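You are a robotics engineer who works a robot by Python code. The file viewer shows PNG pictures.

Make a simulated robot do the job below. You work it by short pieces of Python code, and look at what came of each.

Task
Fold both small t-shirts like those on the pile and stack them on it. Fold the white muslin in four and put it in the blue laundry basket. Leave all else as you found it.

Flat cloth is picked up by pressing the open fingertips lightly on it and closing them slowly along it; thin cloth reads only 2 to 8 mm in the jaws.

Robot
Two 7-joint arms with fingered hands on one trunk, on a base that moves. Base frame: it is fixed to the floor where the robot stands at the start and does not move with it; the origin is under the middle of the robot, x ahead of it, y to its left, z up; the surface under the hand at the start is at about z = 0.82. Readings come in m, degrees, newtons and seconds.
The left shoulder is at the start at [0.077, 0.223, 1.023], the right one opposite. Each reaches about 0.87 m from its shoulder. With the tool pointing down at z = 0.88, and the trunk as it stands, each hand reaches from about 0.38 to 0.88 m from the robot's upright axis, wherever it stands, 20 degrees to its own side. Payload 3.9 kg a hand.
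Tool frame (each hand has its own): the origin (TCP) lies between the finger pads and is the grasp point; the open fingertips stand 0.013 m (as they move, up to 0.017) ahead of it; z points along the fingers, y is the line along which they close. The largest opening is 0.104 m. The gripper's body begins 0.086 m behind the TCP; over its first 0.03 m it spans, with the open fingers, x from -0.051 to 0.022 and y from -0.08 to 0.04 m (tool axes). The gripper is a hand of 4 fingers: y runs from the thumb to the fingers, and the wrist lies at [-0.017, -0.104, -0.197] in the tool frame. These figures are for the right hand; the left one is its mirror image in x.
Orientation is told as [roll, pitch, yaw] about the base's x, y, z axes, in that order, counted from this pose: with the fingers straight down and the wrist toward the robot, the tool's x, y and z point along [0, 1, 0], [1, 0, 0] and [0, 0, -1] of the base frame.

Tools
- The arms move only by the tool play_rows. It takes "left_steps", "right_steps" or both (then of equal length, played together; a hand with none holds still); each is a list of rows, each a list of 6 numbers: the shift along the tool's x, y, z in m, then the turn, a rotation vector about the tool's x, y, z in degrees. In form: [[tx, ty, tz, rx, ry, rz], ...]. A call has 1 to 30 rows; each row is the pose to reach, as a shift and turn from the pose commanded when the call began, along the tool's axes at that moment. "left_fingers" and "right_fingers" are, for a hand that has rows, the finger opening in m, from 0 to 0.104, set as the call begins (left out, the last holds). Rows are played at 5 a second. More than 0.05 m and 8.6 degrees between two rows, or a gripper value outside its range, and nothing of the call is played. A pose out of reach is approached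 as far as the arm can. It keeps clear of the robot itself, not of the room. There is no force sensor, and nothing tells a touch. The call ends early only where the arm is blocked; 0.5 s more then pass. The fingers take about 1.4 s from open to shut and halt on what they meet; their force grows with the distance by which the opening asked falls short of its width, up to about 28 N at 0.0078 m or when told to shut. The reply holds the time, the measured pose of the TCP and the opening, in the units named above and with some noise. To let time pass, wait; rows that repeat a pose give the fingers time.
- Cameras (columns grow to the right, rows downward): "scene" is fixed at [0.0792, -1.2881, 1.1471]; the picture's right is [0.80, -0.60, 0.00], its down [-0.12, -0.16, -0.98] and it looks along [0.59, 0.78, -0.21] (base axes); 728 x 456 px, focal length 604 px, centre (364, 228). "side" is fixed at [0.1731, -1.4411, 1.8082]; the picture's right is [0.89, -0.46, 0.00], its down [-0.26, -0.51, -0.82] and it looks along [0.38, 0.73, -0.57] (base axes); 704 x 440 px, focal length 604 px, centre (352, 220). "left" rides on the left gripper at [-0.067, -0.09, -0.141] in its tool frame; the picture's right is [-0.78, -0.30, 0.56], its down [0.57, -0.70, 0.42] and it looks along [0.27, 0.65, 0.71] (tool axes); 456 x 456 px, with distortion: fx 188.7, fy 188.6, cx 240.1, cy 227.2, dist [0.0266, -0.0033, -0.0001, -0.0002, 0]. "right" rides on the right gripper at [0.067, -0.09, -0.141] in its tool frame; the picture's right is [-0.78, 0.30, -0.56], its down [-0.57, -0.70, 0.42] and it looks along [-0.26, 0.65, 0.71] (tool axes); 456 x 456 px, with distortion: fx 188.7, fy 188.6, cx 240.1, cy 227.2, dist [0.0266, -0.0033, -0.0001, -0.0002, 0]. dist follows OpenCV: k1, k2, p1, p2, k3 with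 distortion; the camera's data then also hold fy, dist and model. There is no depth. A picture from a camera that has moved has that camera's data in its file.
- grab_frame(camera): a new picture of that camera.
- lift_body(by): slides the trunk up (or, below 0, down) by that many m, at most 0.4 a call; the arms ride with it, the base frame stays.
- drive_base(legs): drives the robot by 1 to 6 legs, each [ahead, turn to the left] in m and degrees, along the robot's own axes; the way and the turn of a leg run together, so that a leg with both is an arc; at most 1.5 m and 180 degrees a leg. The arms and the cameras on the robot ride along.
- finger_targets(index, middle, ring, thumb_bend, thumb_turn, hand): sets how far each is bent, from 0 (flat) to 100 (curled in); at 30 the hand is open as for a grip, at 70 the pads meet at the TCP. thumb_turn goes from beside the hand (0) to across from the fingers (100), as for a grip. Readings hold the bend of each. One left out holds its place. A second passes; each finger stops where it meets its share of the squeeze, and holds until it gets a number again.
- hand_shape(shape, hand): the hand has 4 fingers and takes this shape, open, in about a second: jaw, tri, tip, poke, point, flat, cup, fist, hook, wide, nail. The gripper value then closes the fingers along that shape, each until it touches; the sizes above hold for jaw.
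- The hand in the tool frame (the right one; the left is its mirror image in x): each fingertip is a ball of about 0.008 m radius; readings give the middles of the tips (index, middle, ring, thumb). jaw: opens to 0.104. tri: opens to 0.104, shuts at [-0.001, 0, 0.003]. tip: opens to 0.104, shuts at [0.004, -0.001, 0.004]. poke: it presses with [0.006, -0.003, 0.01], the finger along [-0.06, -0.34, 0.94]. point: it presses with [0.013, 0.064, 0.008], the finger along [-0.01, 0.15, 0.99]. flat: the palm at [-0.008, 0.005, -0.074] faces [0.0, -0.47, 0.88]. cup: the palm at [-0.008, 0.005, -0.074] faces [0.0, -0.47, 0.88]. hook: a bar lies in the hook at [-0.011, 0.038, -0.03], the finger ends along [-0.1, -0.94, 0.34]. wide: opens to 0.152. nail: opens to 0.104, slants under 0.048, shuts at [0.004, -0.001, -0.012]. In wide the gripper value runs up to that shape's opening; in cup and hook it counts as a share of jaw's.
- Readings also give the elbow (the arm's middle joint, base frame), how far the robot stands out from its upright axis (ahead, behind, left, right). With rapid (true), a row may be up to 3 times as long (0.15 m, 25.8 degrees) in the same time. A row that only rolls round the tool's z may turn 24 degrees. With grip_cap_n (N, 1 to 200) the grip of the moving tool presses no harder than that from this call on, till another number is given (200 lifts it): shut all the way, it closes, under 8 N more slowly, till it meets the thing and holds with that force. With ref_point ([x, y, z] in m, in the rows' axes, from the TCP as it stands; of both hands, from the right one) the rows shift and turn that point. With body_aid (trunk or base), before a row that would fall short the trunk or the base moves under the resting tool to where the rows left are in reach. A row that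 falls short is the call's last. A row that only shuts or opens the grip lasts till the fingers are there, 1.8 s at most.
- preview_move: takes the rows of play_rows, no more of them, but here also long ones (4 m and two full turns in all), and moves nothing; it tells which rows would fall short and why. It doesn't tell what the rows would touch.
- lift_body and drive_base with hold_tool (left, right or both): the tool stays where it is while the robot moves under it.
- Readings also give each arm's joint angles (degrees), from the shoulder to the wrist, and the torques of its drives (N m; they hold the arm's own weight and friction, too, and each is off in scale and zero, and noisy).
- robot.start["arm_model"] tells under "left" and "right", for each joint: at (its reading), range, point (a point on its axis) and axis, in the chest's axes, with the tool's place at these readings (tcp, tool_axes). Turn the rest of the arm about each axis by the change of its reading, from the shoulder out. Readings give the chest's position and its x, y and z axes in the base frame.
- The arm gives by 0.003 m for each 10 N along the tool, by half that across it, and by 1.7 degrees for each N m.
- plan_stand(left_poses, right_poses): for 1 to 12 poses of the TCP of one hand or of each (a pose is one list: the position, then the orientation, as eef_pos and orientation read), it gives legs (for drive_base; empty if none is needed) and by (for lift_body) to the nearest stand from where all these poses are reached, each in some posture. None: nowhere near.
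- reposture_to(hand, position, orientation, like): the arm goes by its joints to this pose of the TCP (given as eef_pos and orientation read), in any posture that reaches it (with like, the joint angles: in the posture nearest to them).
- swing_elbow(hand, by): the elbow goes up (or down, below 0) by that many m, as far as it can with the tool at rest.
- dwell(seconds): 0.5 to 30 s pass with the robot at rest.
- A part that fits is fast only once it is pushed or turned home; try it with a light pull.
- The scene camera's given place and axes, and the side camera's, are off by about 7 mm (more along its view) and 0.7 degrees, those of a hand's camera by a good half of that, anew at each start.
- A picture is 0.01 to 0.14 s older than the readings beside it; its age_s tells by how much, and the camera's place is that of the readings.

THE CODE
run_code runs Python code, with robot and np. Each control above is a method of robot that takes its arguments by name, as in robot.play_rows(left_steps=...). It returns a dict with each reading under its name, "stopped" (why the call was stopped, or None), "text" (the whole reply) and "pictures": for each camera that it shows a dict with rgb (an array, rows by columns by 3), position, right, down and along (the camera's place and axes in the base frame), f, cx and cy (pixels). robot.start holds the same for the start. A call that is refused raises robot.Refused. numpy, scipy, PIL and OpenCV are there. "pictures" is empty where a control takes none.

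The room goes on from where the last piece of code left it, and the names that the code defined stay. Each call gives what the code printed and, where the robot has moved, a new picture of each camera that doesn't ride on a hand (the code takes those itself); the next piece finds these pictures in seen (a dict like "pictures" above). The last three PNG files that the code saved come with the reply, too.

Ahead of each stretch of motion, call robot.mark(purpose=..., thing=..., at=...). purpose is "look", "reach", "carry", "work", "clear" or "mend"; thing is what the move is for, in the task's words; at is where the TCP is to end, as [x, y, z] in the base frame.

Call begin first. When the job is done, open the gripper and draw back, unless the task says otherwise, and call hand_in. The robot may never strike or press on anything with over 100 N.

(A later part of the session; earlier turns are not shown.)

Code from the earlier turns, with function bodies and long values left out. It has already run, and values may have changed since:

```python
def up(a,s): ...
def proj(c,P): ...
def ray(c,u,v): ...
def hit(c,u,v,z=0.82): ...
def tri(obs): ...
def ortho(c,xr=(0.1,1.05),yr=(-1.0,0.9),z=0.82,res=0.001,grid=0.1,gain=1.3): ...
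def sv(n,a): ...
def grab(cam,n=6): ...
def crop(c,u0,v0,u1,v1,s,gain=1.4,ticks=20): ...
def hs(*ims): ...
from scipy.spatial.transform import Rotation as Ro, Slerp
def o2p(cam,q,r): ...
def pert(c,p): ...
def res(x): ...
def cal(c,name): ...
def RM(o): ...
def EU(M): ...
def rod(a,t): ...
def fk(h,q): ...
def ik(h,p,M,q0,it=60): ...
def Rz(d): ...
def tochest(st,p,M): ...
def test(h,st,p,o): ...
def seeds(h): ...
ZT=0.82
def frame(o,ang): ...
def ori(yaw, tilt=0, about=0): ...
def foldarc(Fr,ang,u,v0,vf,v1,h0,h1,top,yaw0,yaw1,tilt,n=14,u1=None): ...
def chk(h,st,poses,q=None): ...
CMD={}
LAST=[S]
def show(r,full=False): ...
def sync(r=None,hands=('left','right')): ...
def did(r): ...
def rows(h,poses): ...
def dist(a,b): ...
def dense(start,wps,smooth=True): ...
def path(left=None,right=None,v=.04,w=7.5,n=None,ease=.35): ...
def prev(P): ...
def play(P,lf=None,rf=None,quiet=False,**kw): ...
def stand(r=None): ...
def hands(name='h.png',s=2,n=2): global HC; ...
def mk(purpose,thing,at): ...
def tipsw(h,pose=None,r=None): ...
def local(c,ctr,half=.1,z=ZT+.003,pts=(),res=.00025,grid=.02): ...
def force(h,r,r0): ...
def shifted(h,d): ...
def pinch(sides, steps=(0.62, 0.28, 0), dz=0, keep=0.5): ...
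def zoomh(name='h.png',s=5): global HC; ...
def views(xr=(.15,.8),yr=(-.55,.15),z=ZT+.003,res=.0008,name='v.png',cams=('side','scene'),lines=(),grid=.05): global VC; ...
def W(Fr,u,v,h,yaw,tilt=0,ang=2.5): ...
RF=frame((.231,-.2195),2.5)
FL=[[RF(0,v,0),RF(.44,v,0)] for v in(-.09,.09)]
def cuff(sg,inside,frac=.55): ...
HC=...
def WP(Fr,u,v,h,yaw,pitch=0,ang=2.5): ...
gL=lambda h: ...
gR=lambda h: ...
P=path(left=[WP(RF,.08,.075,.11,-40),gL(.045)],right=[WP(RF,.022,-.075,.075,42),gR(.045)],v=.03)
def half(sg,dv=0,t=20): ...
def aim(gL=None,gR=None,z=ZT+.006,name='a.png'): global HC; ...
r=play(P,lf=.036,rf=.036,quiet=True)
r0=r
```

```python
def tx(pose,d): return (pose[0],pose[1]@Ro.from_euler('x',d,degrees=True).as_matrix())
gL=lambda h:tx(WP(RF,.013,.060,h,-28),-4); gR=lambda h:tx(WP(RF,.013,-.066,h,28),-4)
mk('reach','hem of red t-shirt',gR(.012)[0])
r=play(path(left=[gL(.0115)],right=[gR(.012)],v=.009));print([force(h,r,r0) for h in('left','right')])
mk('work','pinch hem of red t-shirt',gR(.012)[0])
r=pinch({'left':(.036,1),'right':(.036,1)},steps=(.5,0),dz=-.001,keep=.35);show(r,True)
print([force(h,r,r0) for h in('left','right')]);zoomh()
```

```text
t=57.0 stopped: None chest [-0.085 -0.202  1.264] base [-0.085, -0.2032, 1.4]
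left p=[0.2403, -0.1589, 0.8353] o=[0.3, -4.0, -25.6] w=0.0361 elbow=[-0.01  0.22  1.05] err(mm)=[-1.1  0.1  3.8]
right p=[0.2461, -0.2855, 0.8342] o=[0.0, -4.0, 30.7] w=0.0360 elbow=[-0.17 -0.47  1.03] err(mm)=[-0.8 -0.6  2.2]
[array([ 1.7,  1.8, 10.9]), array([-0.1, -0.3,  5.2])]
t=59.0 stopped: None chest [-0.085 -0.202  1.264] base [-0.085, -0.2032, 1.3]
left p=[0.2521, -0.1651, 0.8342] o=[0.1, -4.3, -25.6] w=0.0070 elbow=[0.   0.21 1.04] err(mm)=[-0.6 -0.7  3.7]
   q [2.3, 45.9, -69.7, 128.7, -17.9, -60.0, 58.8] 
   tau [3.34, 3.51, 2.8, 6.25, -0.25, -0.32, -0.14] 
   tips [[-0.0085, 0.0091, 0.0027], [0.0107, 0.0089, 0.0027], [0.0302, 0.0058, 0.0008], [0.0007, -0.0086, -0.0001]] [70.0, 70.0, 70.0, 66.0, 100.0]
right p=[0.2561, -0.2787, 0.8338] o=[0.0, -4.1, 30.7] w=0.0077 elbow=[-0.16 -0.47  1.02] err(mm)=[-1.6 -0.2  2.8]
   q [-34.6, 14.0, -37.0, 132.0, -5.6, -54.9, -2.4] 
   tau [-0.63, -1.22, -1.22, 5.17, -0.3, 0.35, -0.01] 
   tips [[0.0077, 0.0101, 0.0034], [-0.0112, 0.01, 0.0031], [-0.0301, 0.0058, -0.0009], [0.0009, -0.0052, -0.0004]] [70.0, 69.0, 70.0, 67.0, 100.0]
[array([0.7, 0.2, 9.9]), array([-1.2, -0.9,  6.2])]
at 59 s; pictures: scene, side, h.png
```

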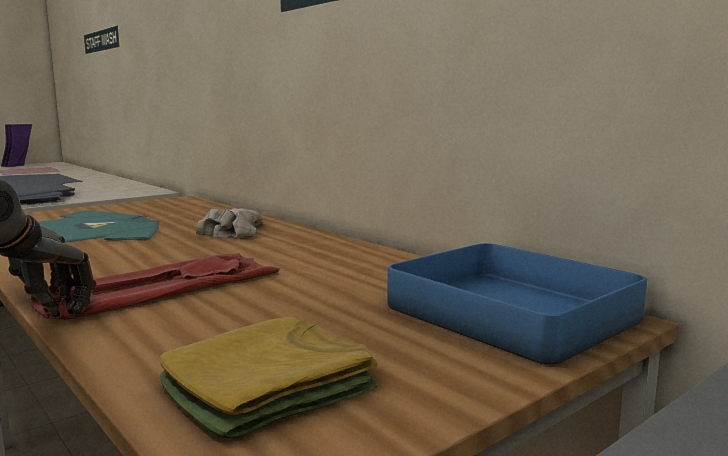

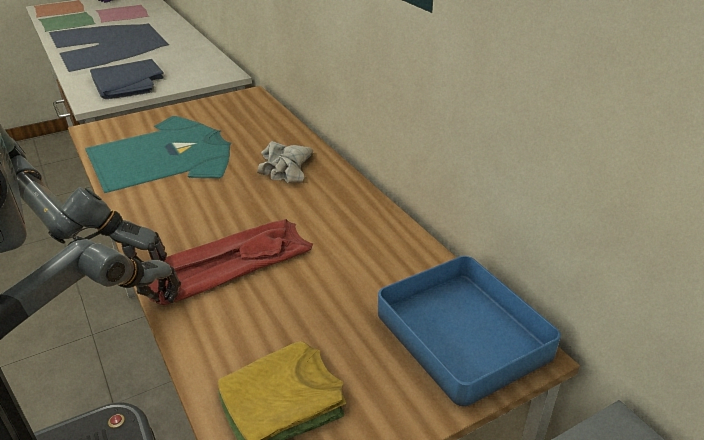

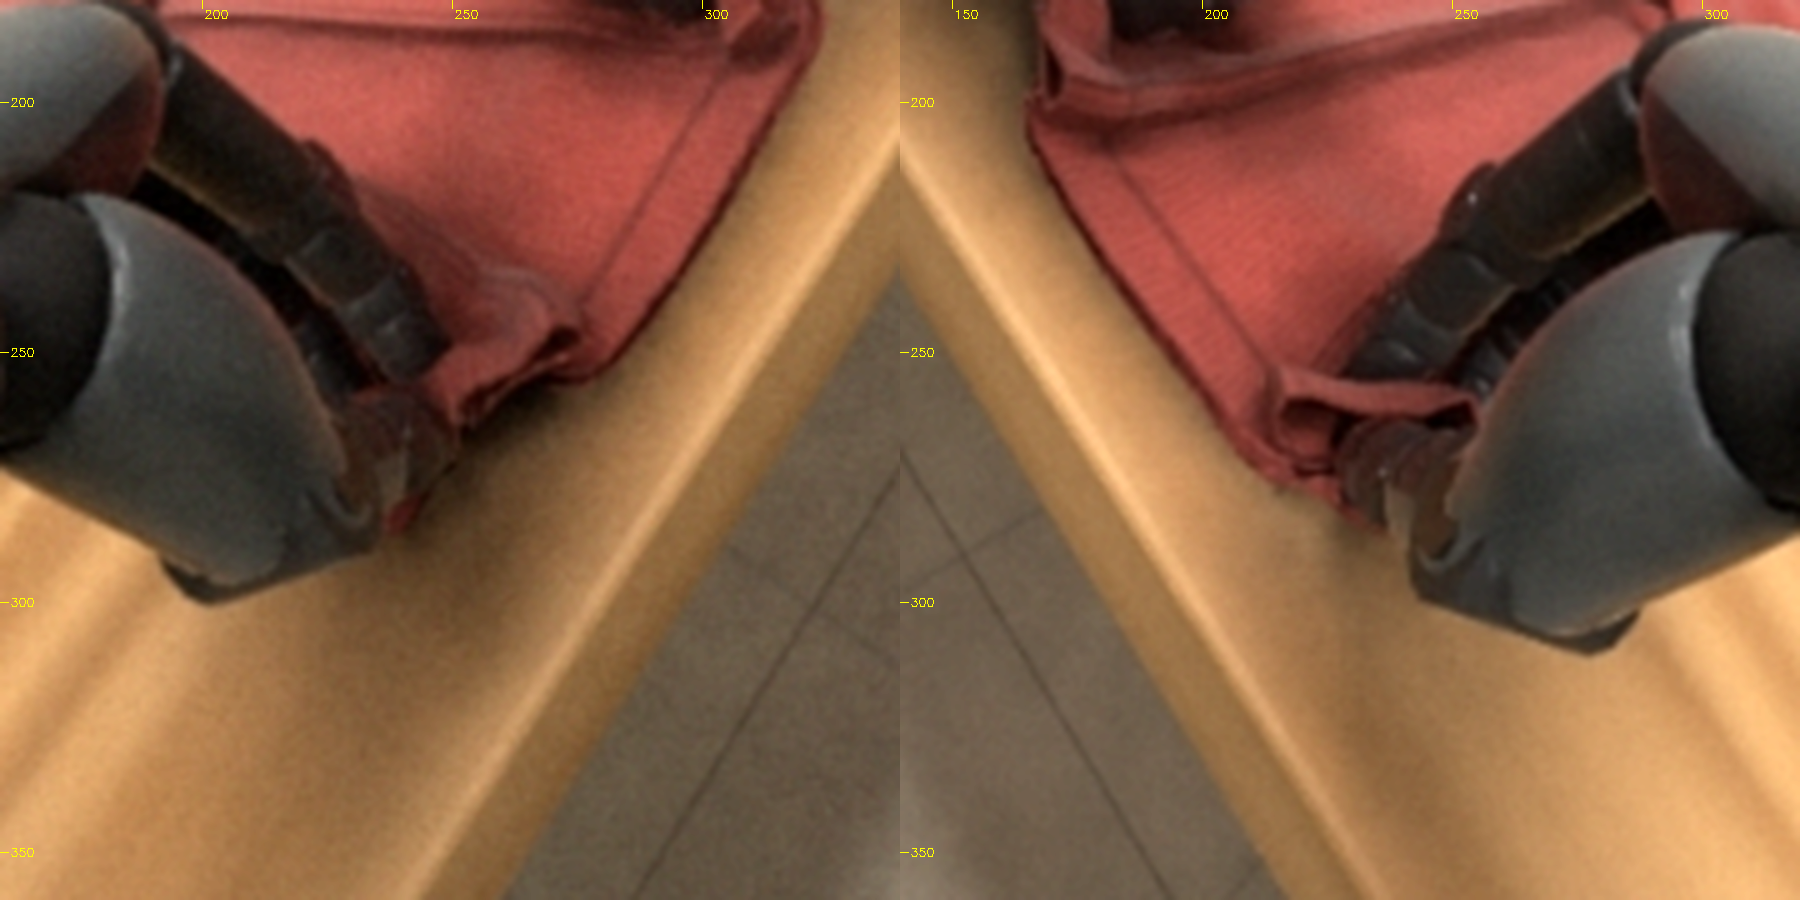

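```python
def half(sg,pts,dv=-.003,t=20,v=.058): return [WP(RF,u,sg*v+dv+.006*u/.4,h,-sg*28,t*u/.4) for u,h in pts]
pts=((.055,.05),(.125,.11),(.205,.14),(.29,.11),(.36,.068))
mk('work','fold red t-shirt in half',RF(.40,-.055,.045))
r=play(path(left=half(1,pts),right=half(-1,pts),v=.026))
views(lines=FL,z=ZT+.01)
sv('a.png',crop(VC['scene'],0,200,330,350,5));hands()
```

```text
t=62.8 stopped: None chest [-0.084 -0.202  1.264] base [-0.085, -0.2031, 1.4]
left p=[0.5873, -0.1431, 0.8884] o=[-8.5, 15.8, -26.7] w=0.0000 elbow=[0.25 0.07 1.13] err(mm)=[-0.7  0.4  0.4]
right p=[0.5921, -0.2596, 0.8878] o=[8.8, 15.8, 31.9] w=0.0020 elbow=[ 0.24 -0.43  1.1 ] err(mm)=[-1.  -0.3 -0.2]
at 63 s; pictures: scene, side, v.png, a.png, h.png
```

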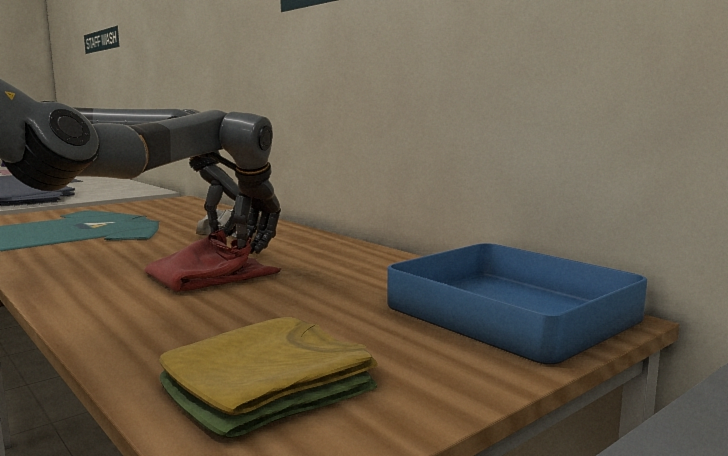

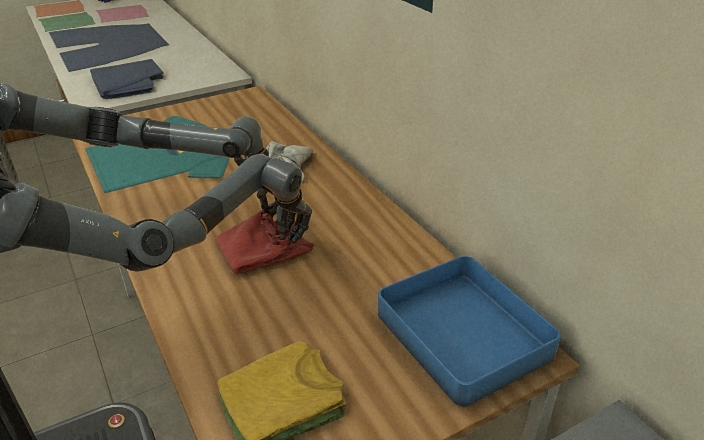

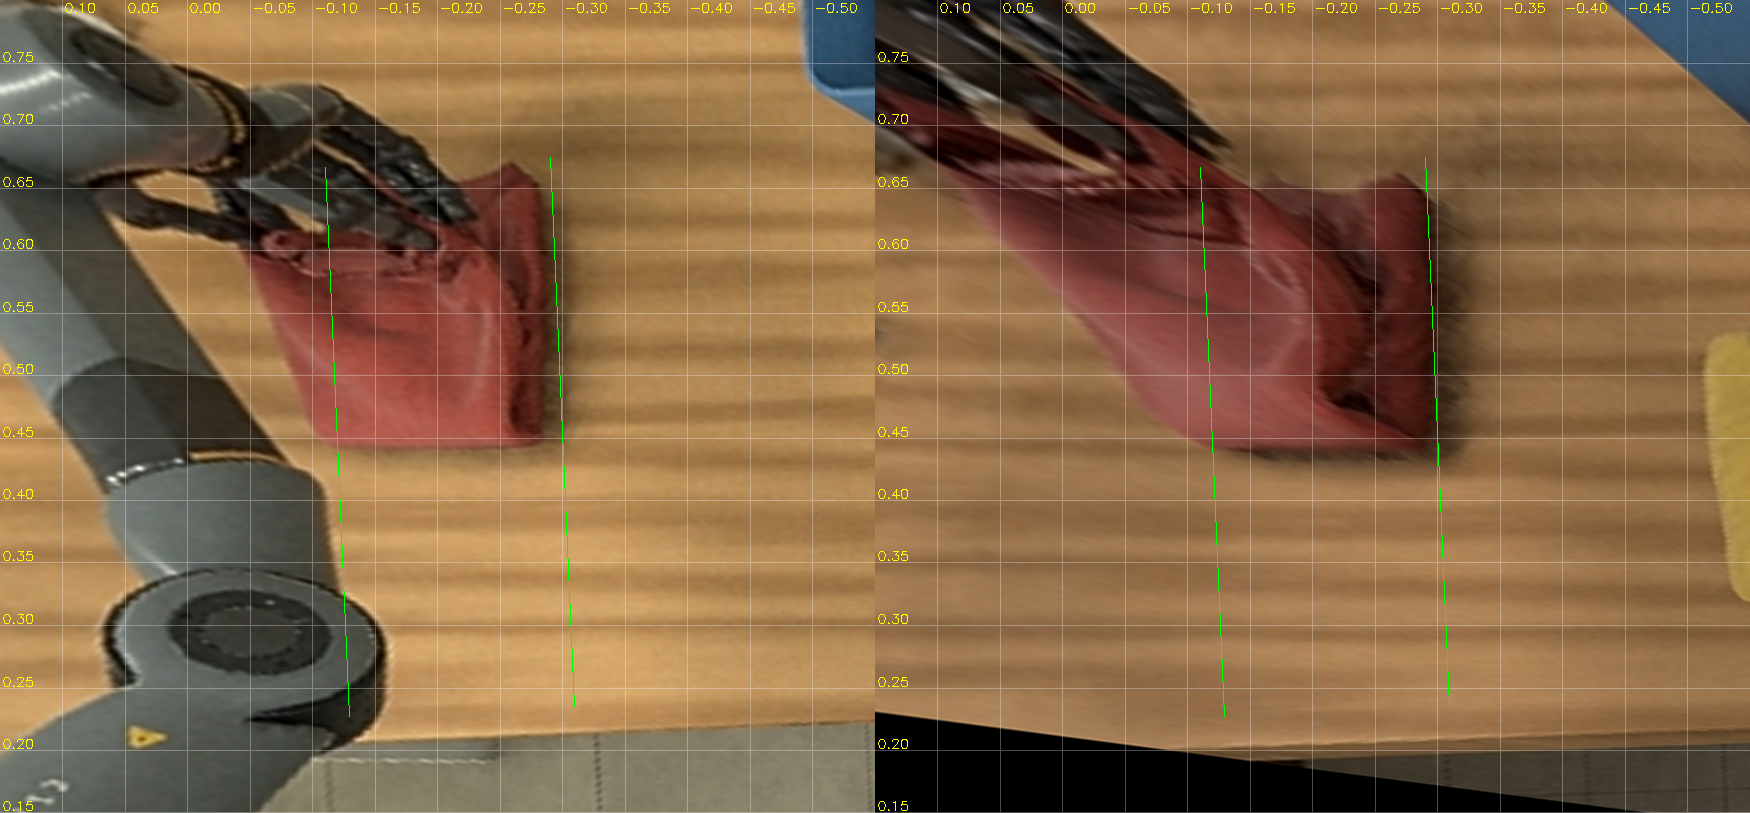

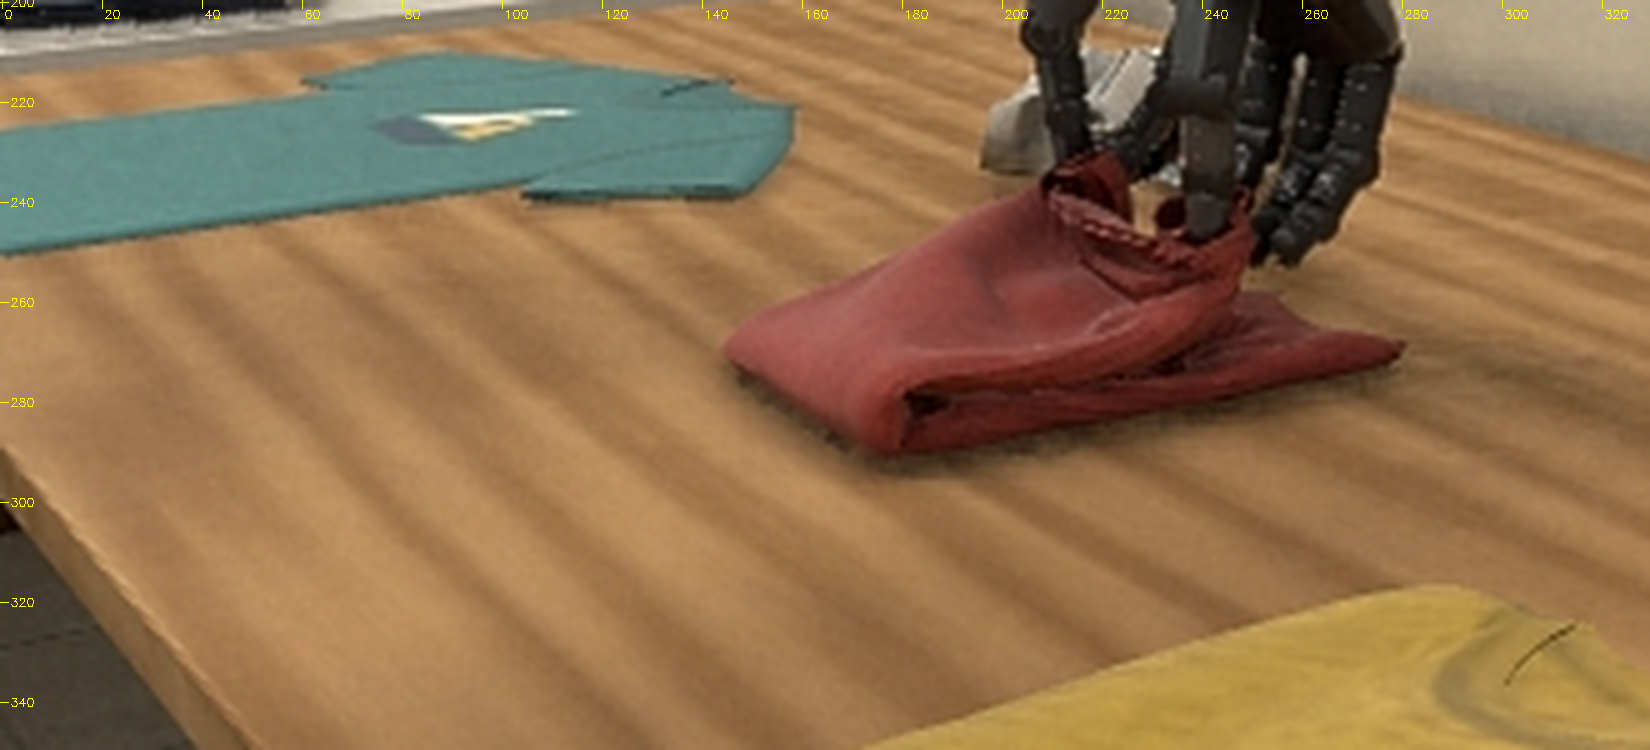

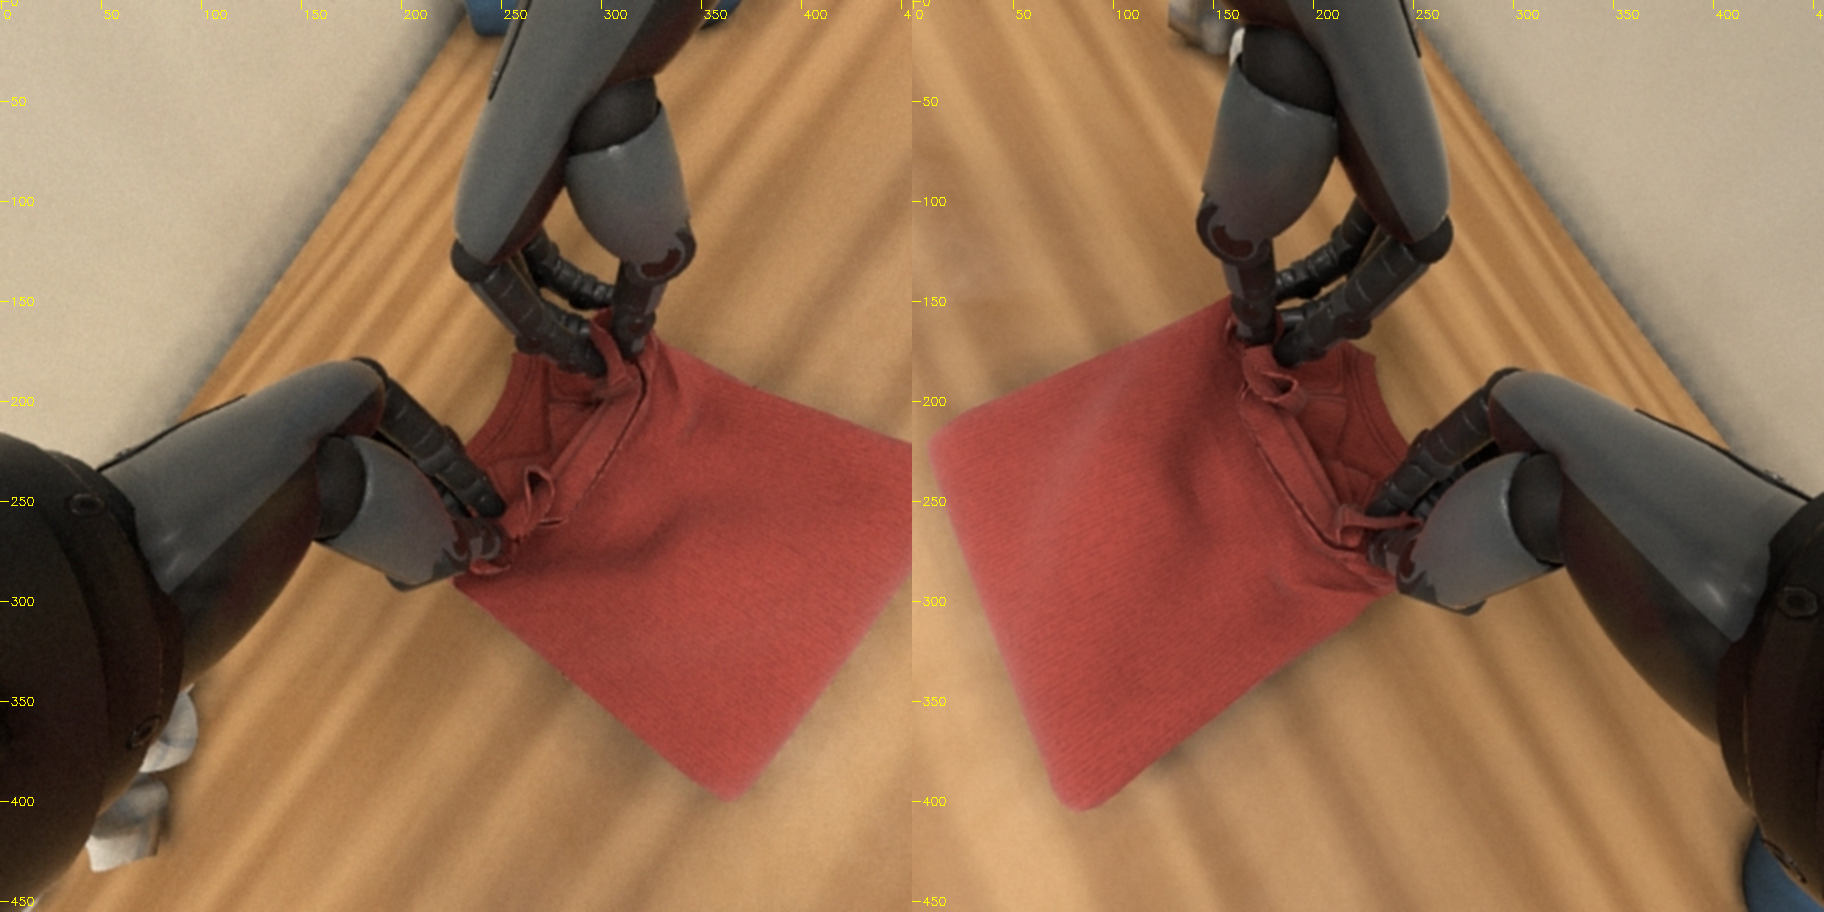

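```python
pts=((.385,.05),(.403,.038))
r=play(path(left=half(1,pts,v=.06),right=half(-1,pts,v=.06),v=.014),quiet=True)
mk('clear','hem of red t-shirt',RF(.40,-.06,.12))
def rel(sg): return [WP(RF,.422,sg*.058+.003,.042,-sg*28,12),WP(RF,.455,sg*.058+.003,.04,-sg*28,2),WP(RF,.46,sg*.065+.003,.07,-sg*28,0)]
P=path(left=rel(1)+[WP(RF,.40,.17,.15,-28,0)],right=rel(-1)+[WP(RF,.33,-.04,.13,14,0)],v=.022)
r=prev(P)
if 'every row' in r['text']:
    r=play(P,lf=.036,rf=.036)
views(lines=FL,z=ZT+.015)
sv('a.png',crop(VC['scene'],100,200,330,320,7));hands()
```

```text
preview: every row is in reach
left fingertips at the last pose, as now bent (base frame): [[0.616, -0.042, 0.971], [0.622, -0.025, 0.971], [0.626, -0.007, 0.976], [0.605, -0.029, 0.974]]
right fingertips at the last pose, as now bent (base frame): [[0.557, -0.236, 0.952], [0.562, -0.254, 0.952], [0.561, -0.274, 0.956], [0.545, -0.247, 0.955]]
t=67.2 stopped: None chest [-0.084 -0.201  1.263] base [-0.085, -0.2031, 1.4]
left p=[0.6121, -0.0316, 0.9765] o=[0.4, -0.3, -25.7] w=0.0376 elbow=[0.21 0.18 1.14] err(mm)=[-11.1   0.6   6.5]
right p=[0.5504, -0.2456, 0.9566] o=[-0.5, -0.7, 16.5] w=0.0373 elbow=[ 0.2  -0.51  1.07] err(mm)=[-12.   -0.5   6.6]
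at 67 s; pictures: scene, side, v.png, a.png, h.png
```

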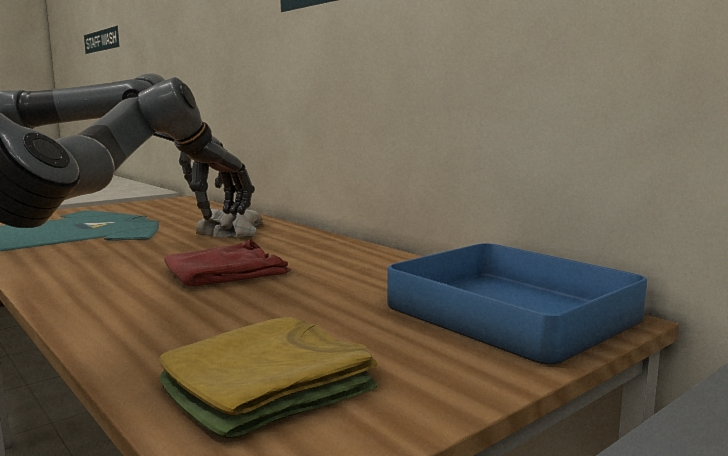

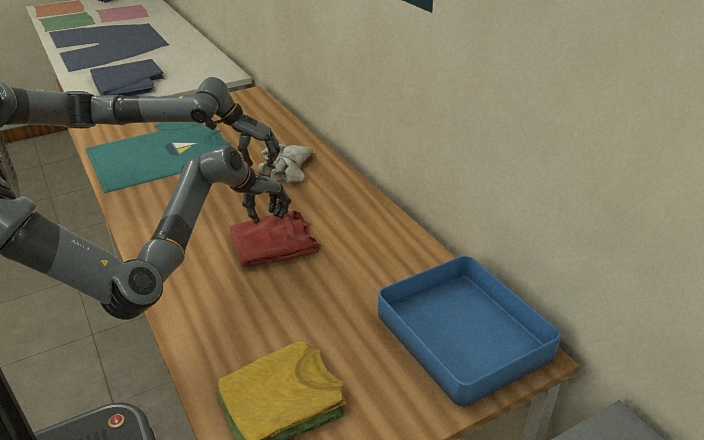

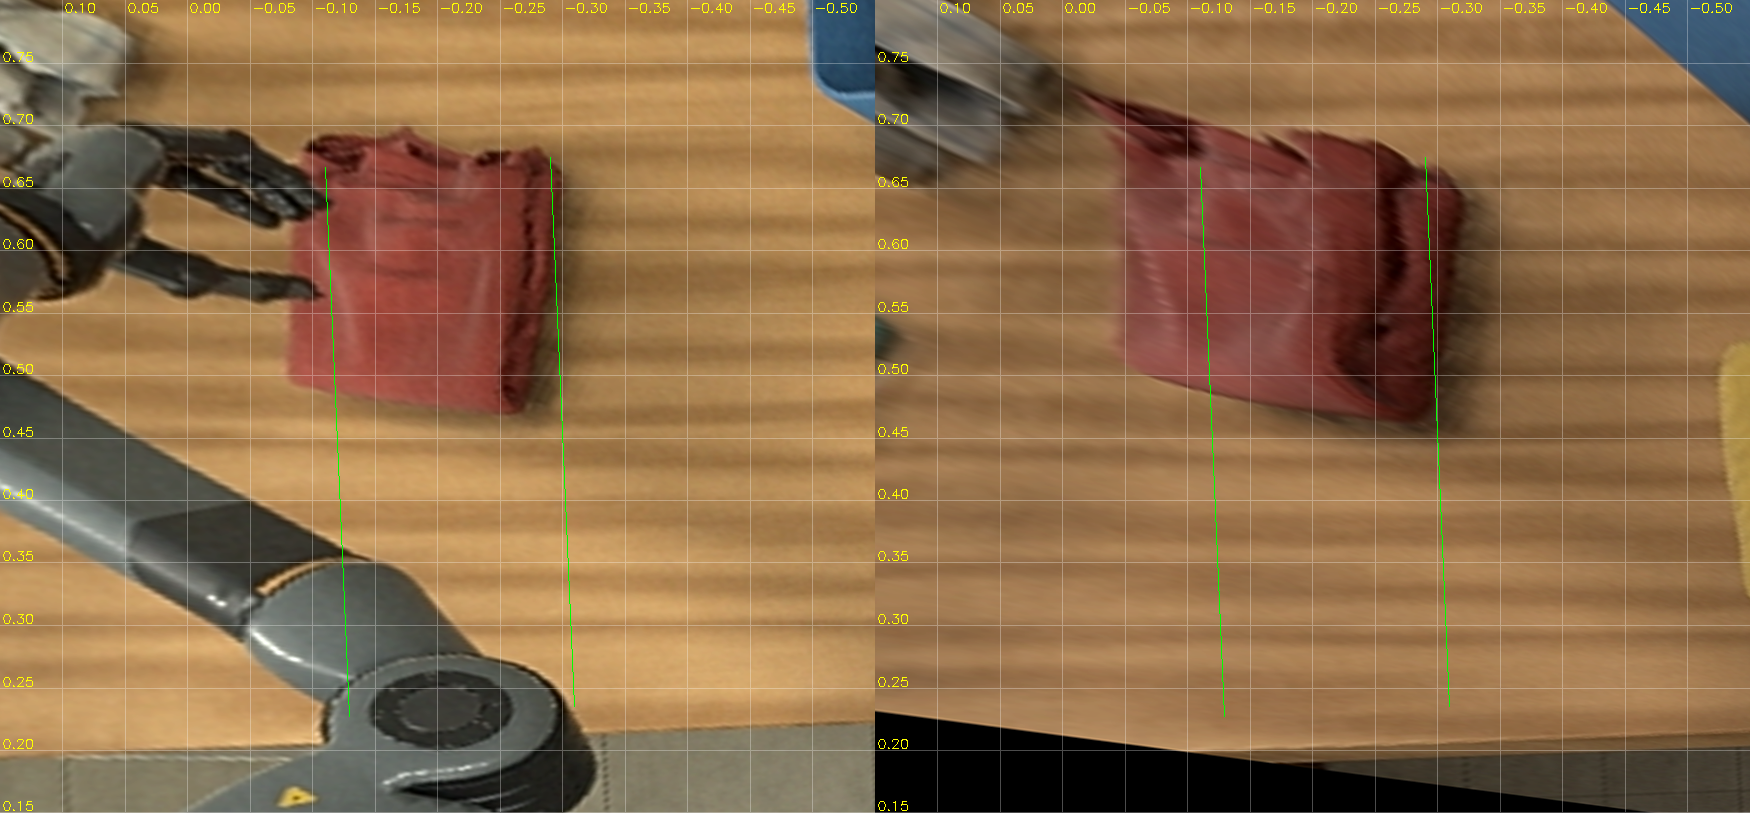

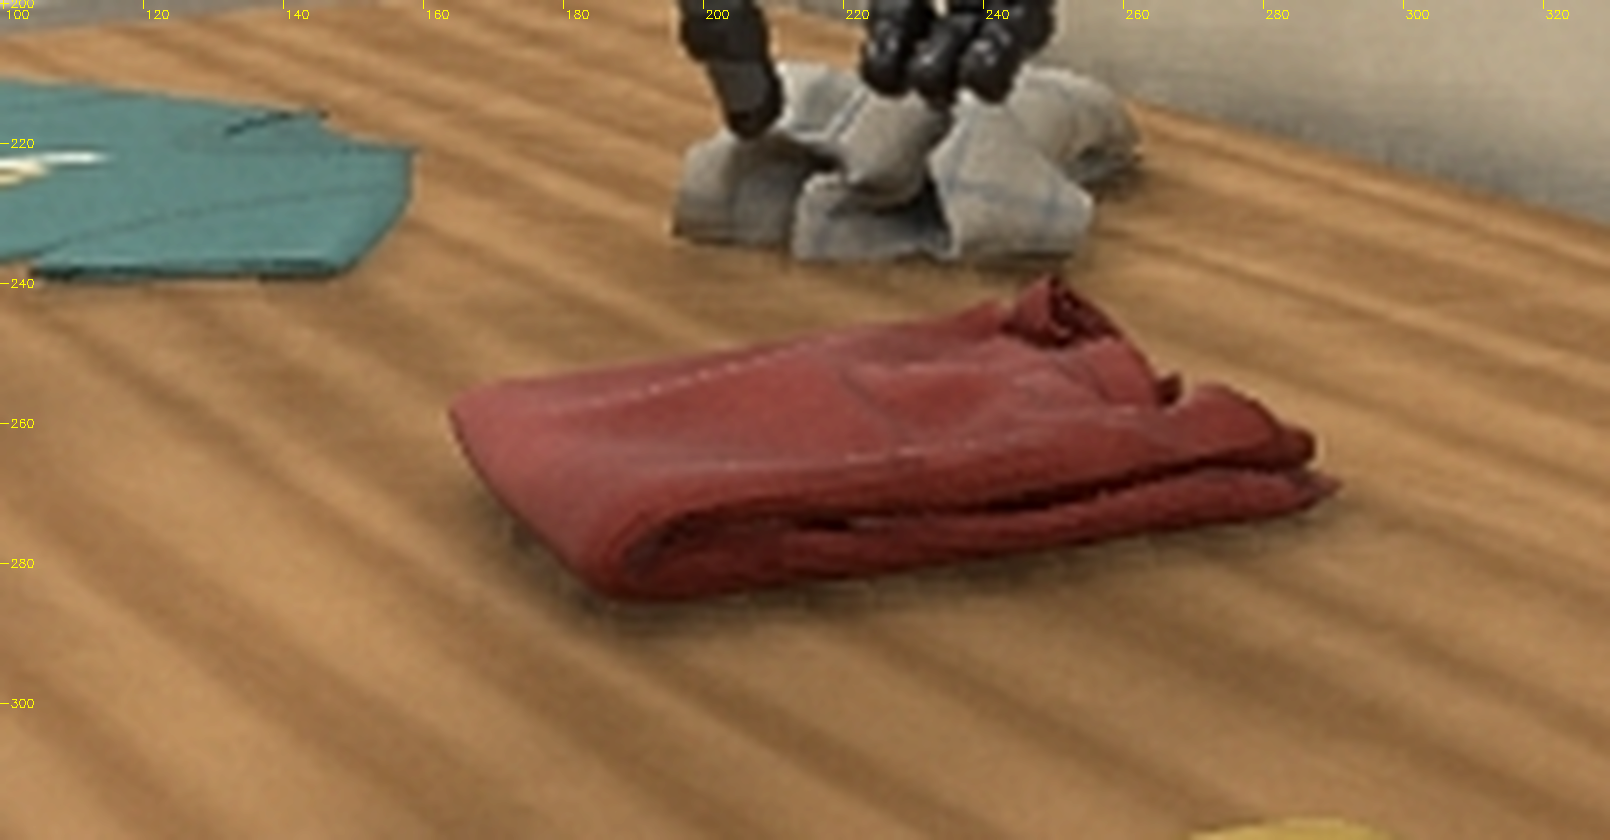

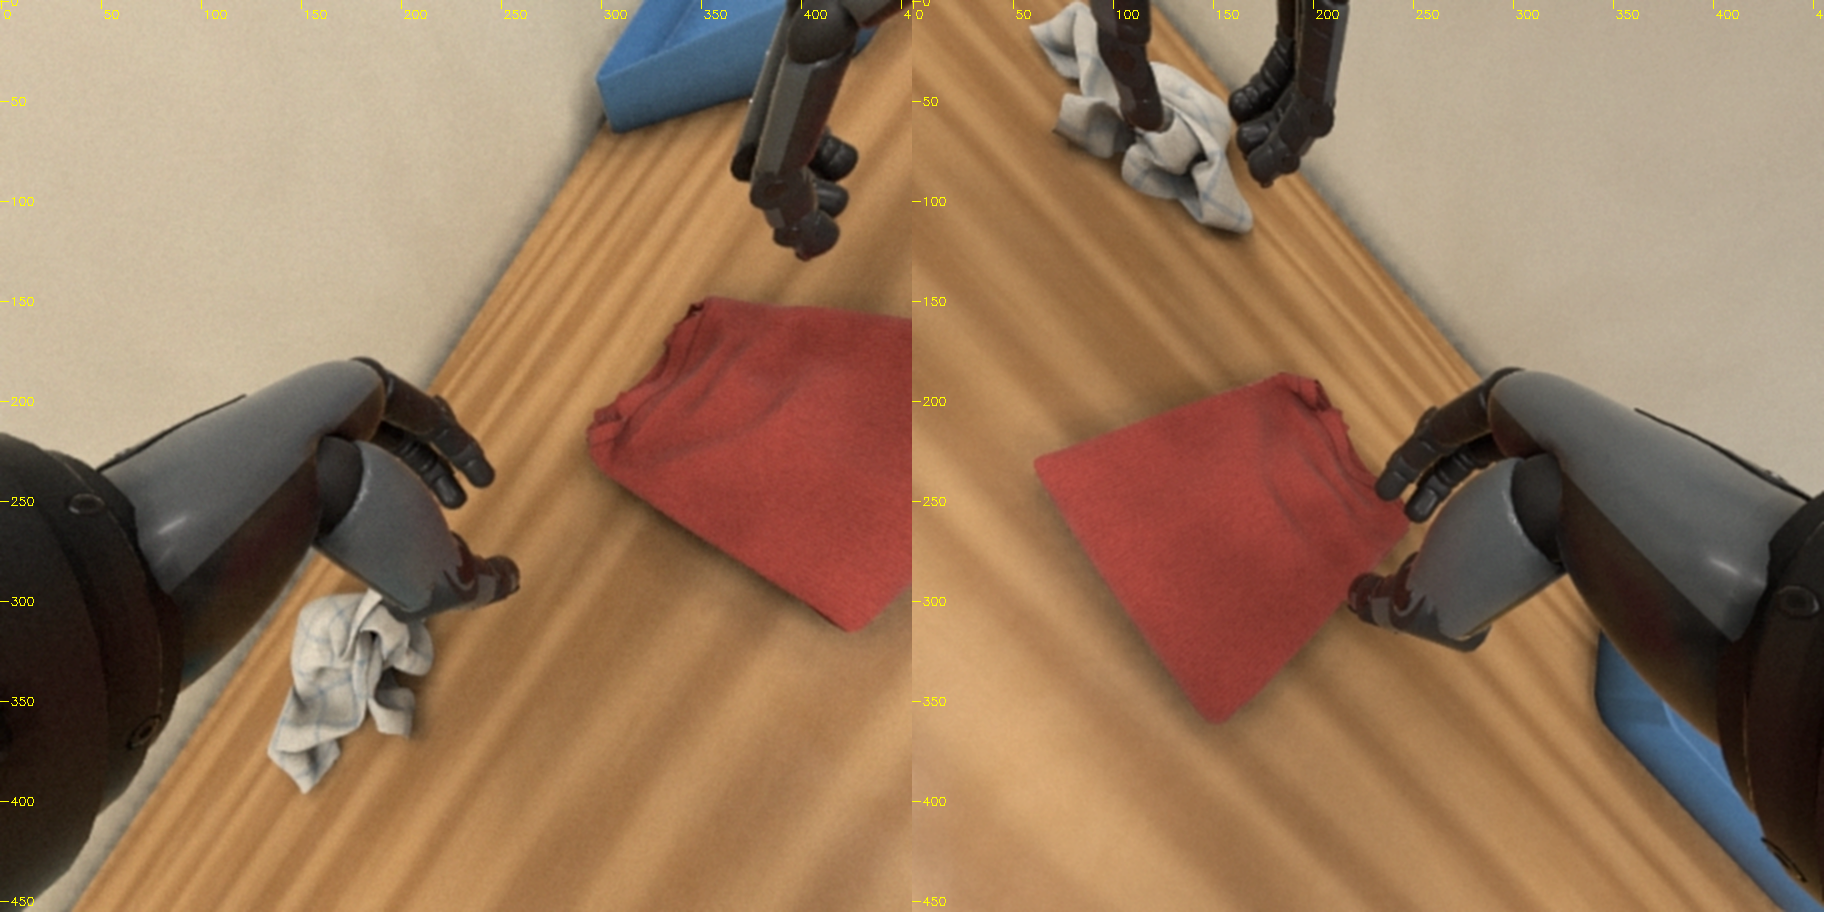

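```python
print([l for l in LAST[0]['text'].split('\n') if not l.startswith(('left_','right_'))])
sync()
_play=play
def play(P,lf=None,rf=None,quiet=False,**kw):
    n=len(next(iter(P.values())));k=-(-n//30);m=-(-n//k)
    for i in range(0,n,m):
        r=_play({h:x[i:i+m] for h,x in P.items()},lf,rf,True,**kw)
        ex=[l for l in r['text'].split('\n') if not l.startswith(('left_','right_','time_s','trunk tr','robot x','stands','chest'))]
        e=max(np.linalg.norm(np.array(r[h+'_eef_pos'])-CMD[h][0]) for h in P)
        if ex: print('NOTE',ex)
        if e>.008:
            show(r,True);sync(r,list(P));raise RuntimeError('off by %.3f'%e)
    if not quiet:show(r)
    return r
sv('a.png',hs(*[ortho(HC[k],(.42,.76),(-.36,-.02),ZT+.018,.0004,.05) for k in HC]))
sv('b.png',hs(crop(HC['left'],280,135,456,325,5),crop(HC['right'],50,175,260,370,5)))
```

```text
['time_s: 67.2', "left joints allow a turn about the tool's z of: [60.0, -120.0]", "right joints allow a turn about the tool's z of: [100.0, -110.0]", 'trunk travel left (down, up): [-0.716, 0.224]', 'robot x, y, heading: [-0.085, -0.2031, 1.4]', 'stands out: [0.77, 0.24, 0.45, 0.39]', 'chest position: [-0.0837, -0.2013, 1.2633]', 'chest axes: [[0.9998, 0.0203, 0.0002], [-0.0203, 0.9998, -0.0004], [-0.0002, 0.0004, 1.0]]']
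at 67 s; pictures: a.png, b.png
```

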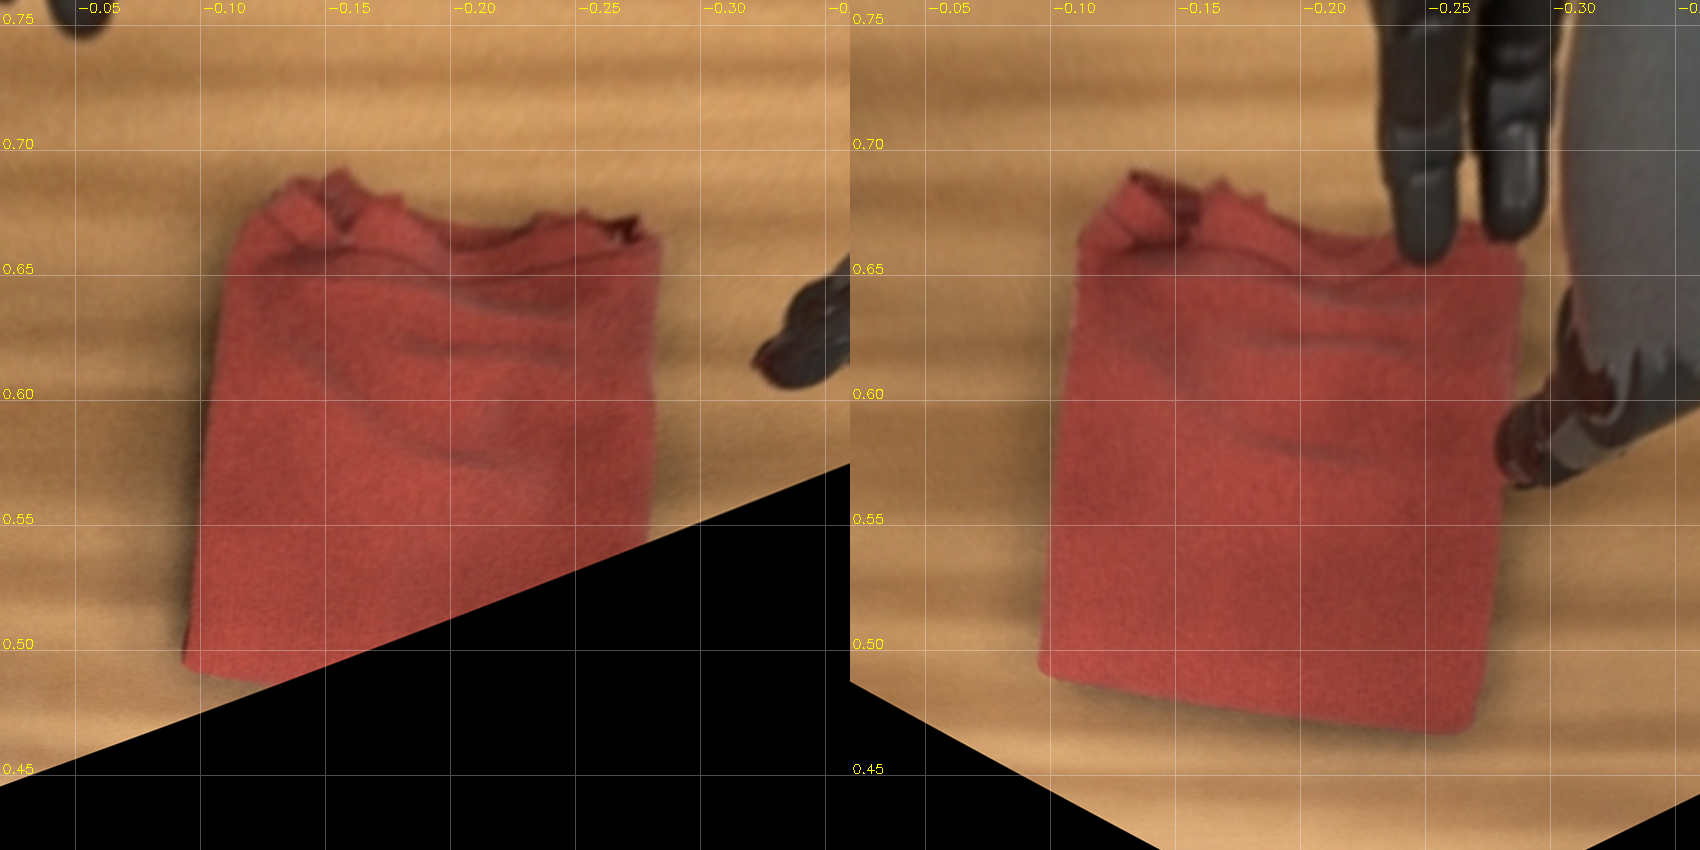

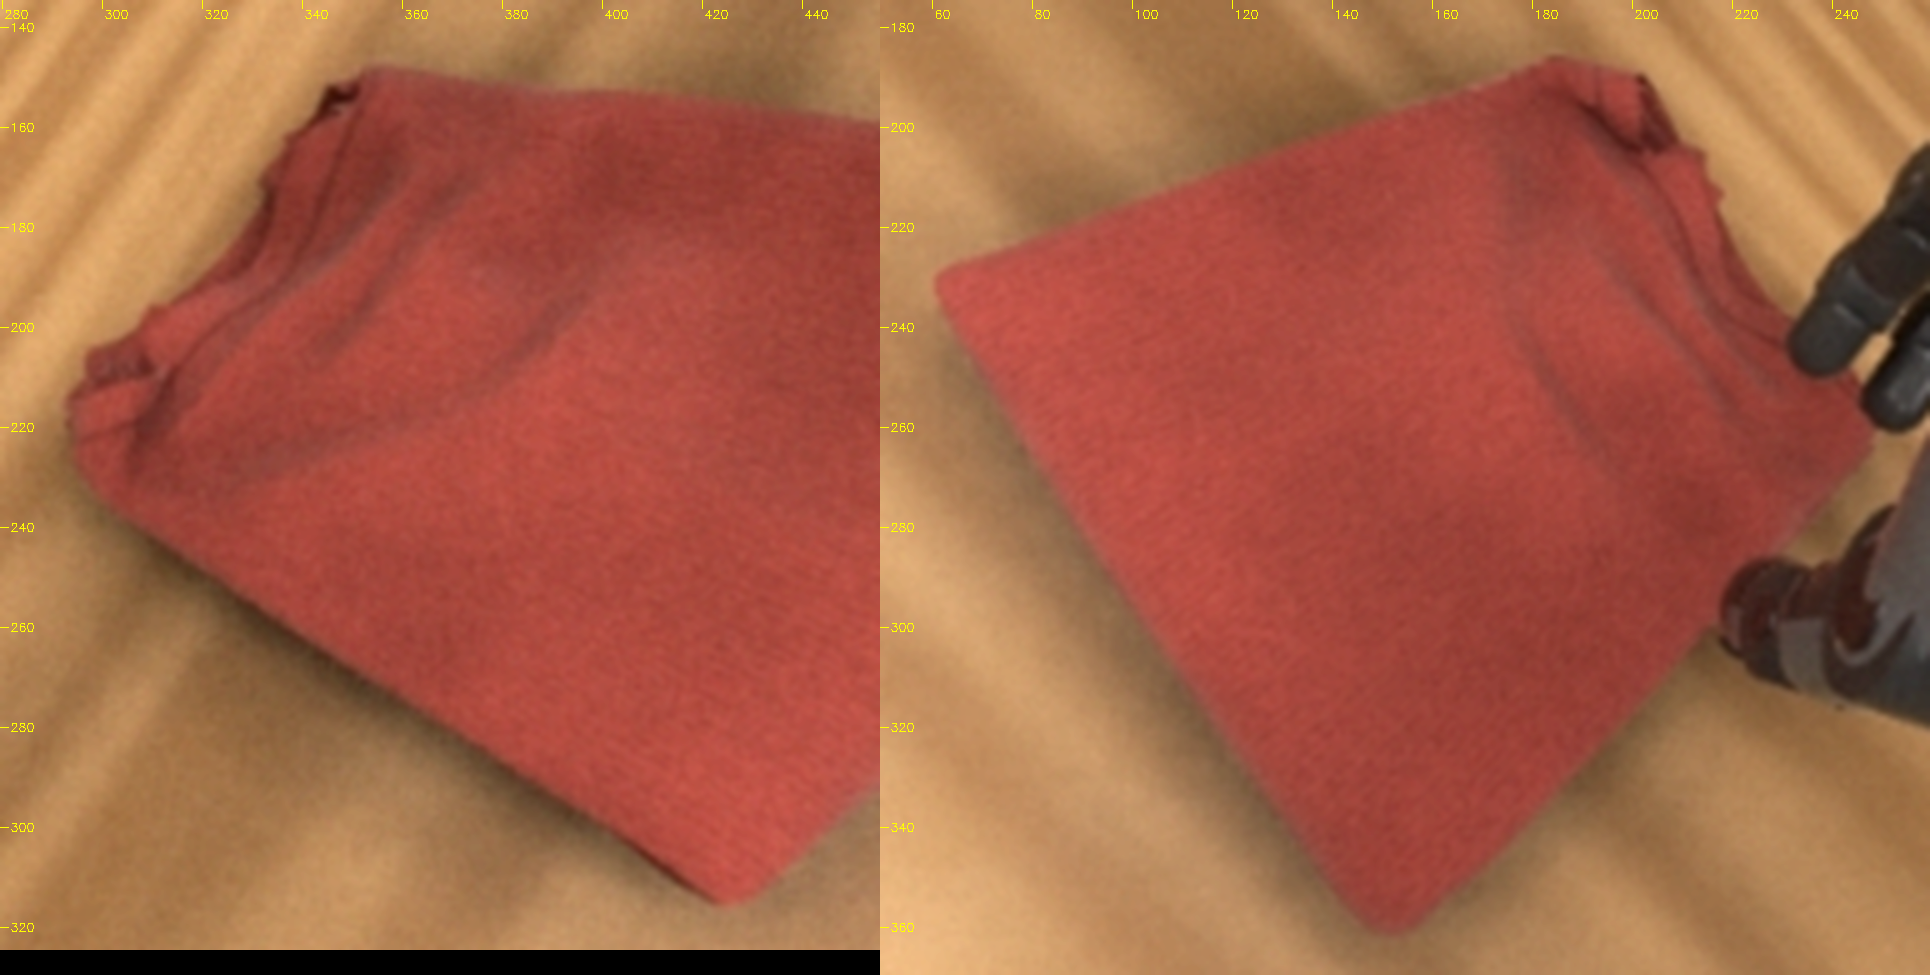

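```python
def PW(p,yaw,tilt=0): return tx((np.array(p,float),ori(yaw)),tilt)
PF=frame((.297,-.683),2.7)   # pile: u from its fold edge
gR=lambda h:PW((.4935,-.184,ZT+h),-7,-6)
lift=[PW((.515,-.187,.90),-7,0),PW((.545,-.19,.99),-5,5),PW((.56,-.21,1.075),5,10)]
carry=[PW((.55,-.33,1.10),60,18),PW((.54,-.50,1.11),125,28),PW(PF(.245,0,.28),182.7,35)]
lay=[PW(PF(.235-.22*np.sin(a),0,.055+.185*np.cos(a)),182.7,35+20*a/1.57) for a in np.radians([0,20,40,60,75,90])]
print(lay[-1][1][:,2],lay[-1][0])
q=np.radians(LAST[0]['right_joint angles'])
for p in [gR(.013)]+lift+carry+lay:
    q,e,mg,ps=ik('right',*tochest(stand(),*p),q);print(p[0].round(3),np.degrees(q).round(),'%.4f'%e,(ps[3,2]+stand()[3]).round(2))
prev({'right':[gR(.013)]+lift+carry+lay})
```

```text
[ 0.81834411  0.03859213 -0.5734314 ] [ 0.31198335 -0.6822934   0.875     ]
[ 0.494 -0.184  0.833] [ 29.  16. -59.  85.  -9. -74.  77.] 0.0000 1.02
[ 0.515 -0.187  0.9  ] [ 41.  21. -59.  91.  10. -82.  75.] 0.0000 1.07
[ 0.545 -0.19   0.99 ] [ 65.  34. -69.  94.  41. -81.  80.] 0.0000 1.19
[ 0.56  -0.21   1.075] [ 84.  44. -77.  94.  67. -73.  68.] 0.0000 1.29
[ 0.55 -0.33  1.1 ] [ 82.  56. -70.  88.  99. -73. -11.] 0.0000 1.31
[ 0.54 -0.5   1.11] [ 89.  68. -81.  83. 112. -89. -91.] 0.0000 1.34
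[ 0.542 -0.671  1.1  ] [  78.   82.  -76.   81.  102.  -90. -167.] 0.0000 1.33
[ 0.532 -0.672  1.06 ] [  71.   83.  -73.   84.  100.  -86. -166.] 0.0000 1.31
[ 0.457 -0.675  1.049] [  57.  101.  -66.  107.  100.  -75. -161.] 0.0000 1.34
[ 0.39  -0.679  1.017] [  47.  116.  -66.  123.   99.  -57. -160.] 0.0000 1.37
[ 0.341 -0.681  0.968] [  34.  123.  -70.  131.   89.  -38. -156.] 0.0000 1.4
[ 0.319 -0.682  0.923] [  12.  122.  -61.  132.   72.  -22. -143.] 0.0000 1.4
[ 0.312 -0.682  0.875] [  -2.  115.  -58.  125.   40.  -14. -118.] 0.0000 1.36
preview: every row is in reach
right fingertips at the last pose, as now bent (base frame): [[0.301, -0.692, 0.851], [0.3, -0.672, 0.851], [0.295, -0.651, 0.853], [0.33, -0.682, 0.894]]
at 67 s; pictures: scene, side
```

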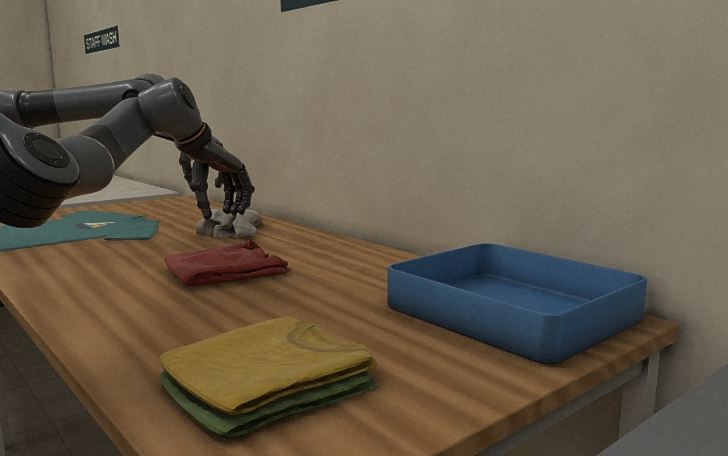

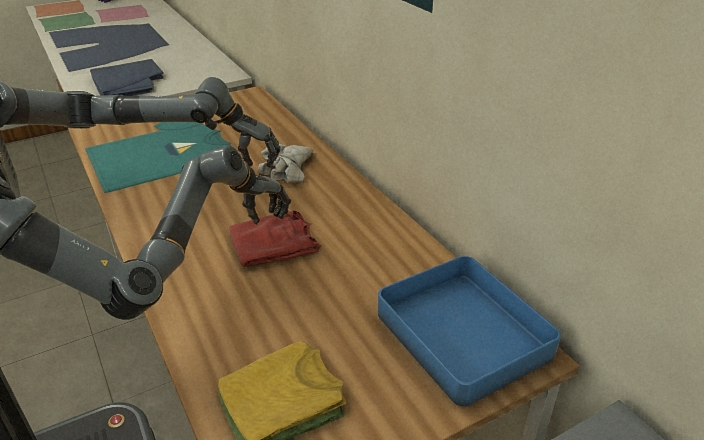

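```python
mk('reach','folded red t-shirt',gR(.055)[0])
P=path(right=[PW((.505,-.195,.915),0,-3),gR(.055)],left=[PW((.55,.05,1.0),-20),PW((.48,.14,1.02),-15)],v=.03)
r=play(P,rf=.046,lf=.036);r0=r;aim(None,gR(.012),z=ZT+.014)
```

```text
NOTE ["left joints allow a turn about the tool's z of: [190.0, -140.0]", "right joints allow a turn about the tool's z of: [60.0, -170.0]"]
t=69.4 stopped: None chest [-0.083 -0.202  1.264] base [-0.085, -0.2032, 1.4]
left p=[0.4796, 0.1386, 1.0193] o=[-0.2, -0.3, -15.0] w=0.0376 elbow=[0.05 0.3  1.2 ] err(mm)=[-0.4 -1.4 -0.7]
right p=[0.4935, -0.1835, 0.8741] o=[0.1, -5.8, -7.1] w=0.0458 elbow=[ 0.15 -0.45  1.02] err(mm)=[ 0.   0.5 -0.9]
at 69 s; pictures: scene, side, a.png
```

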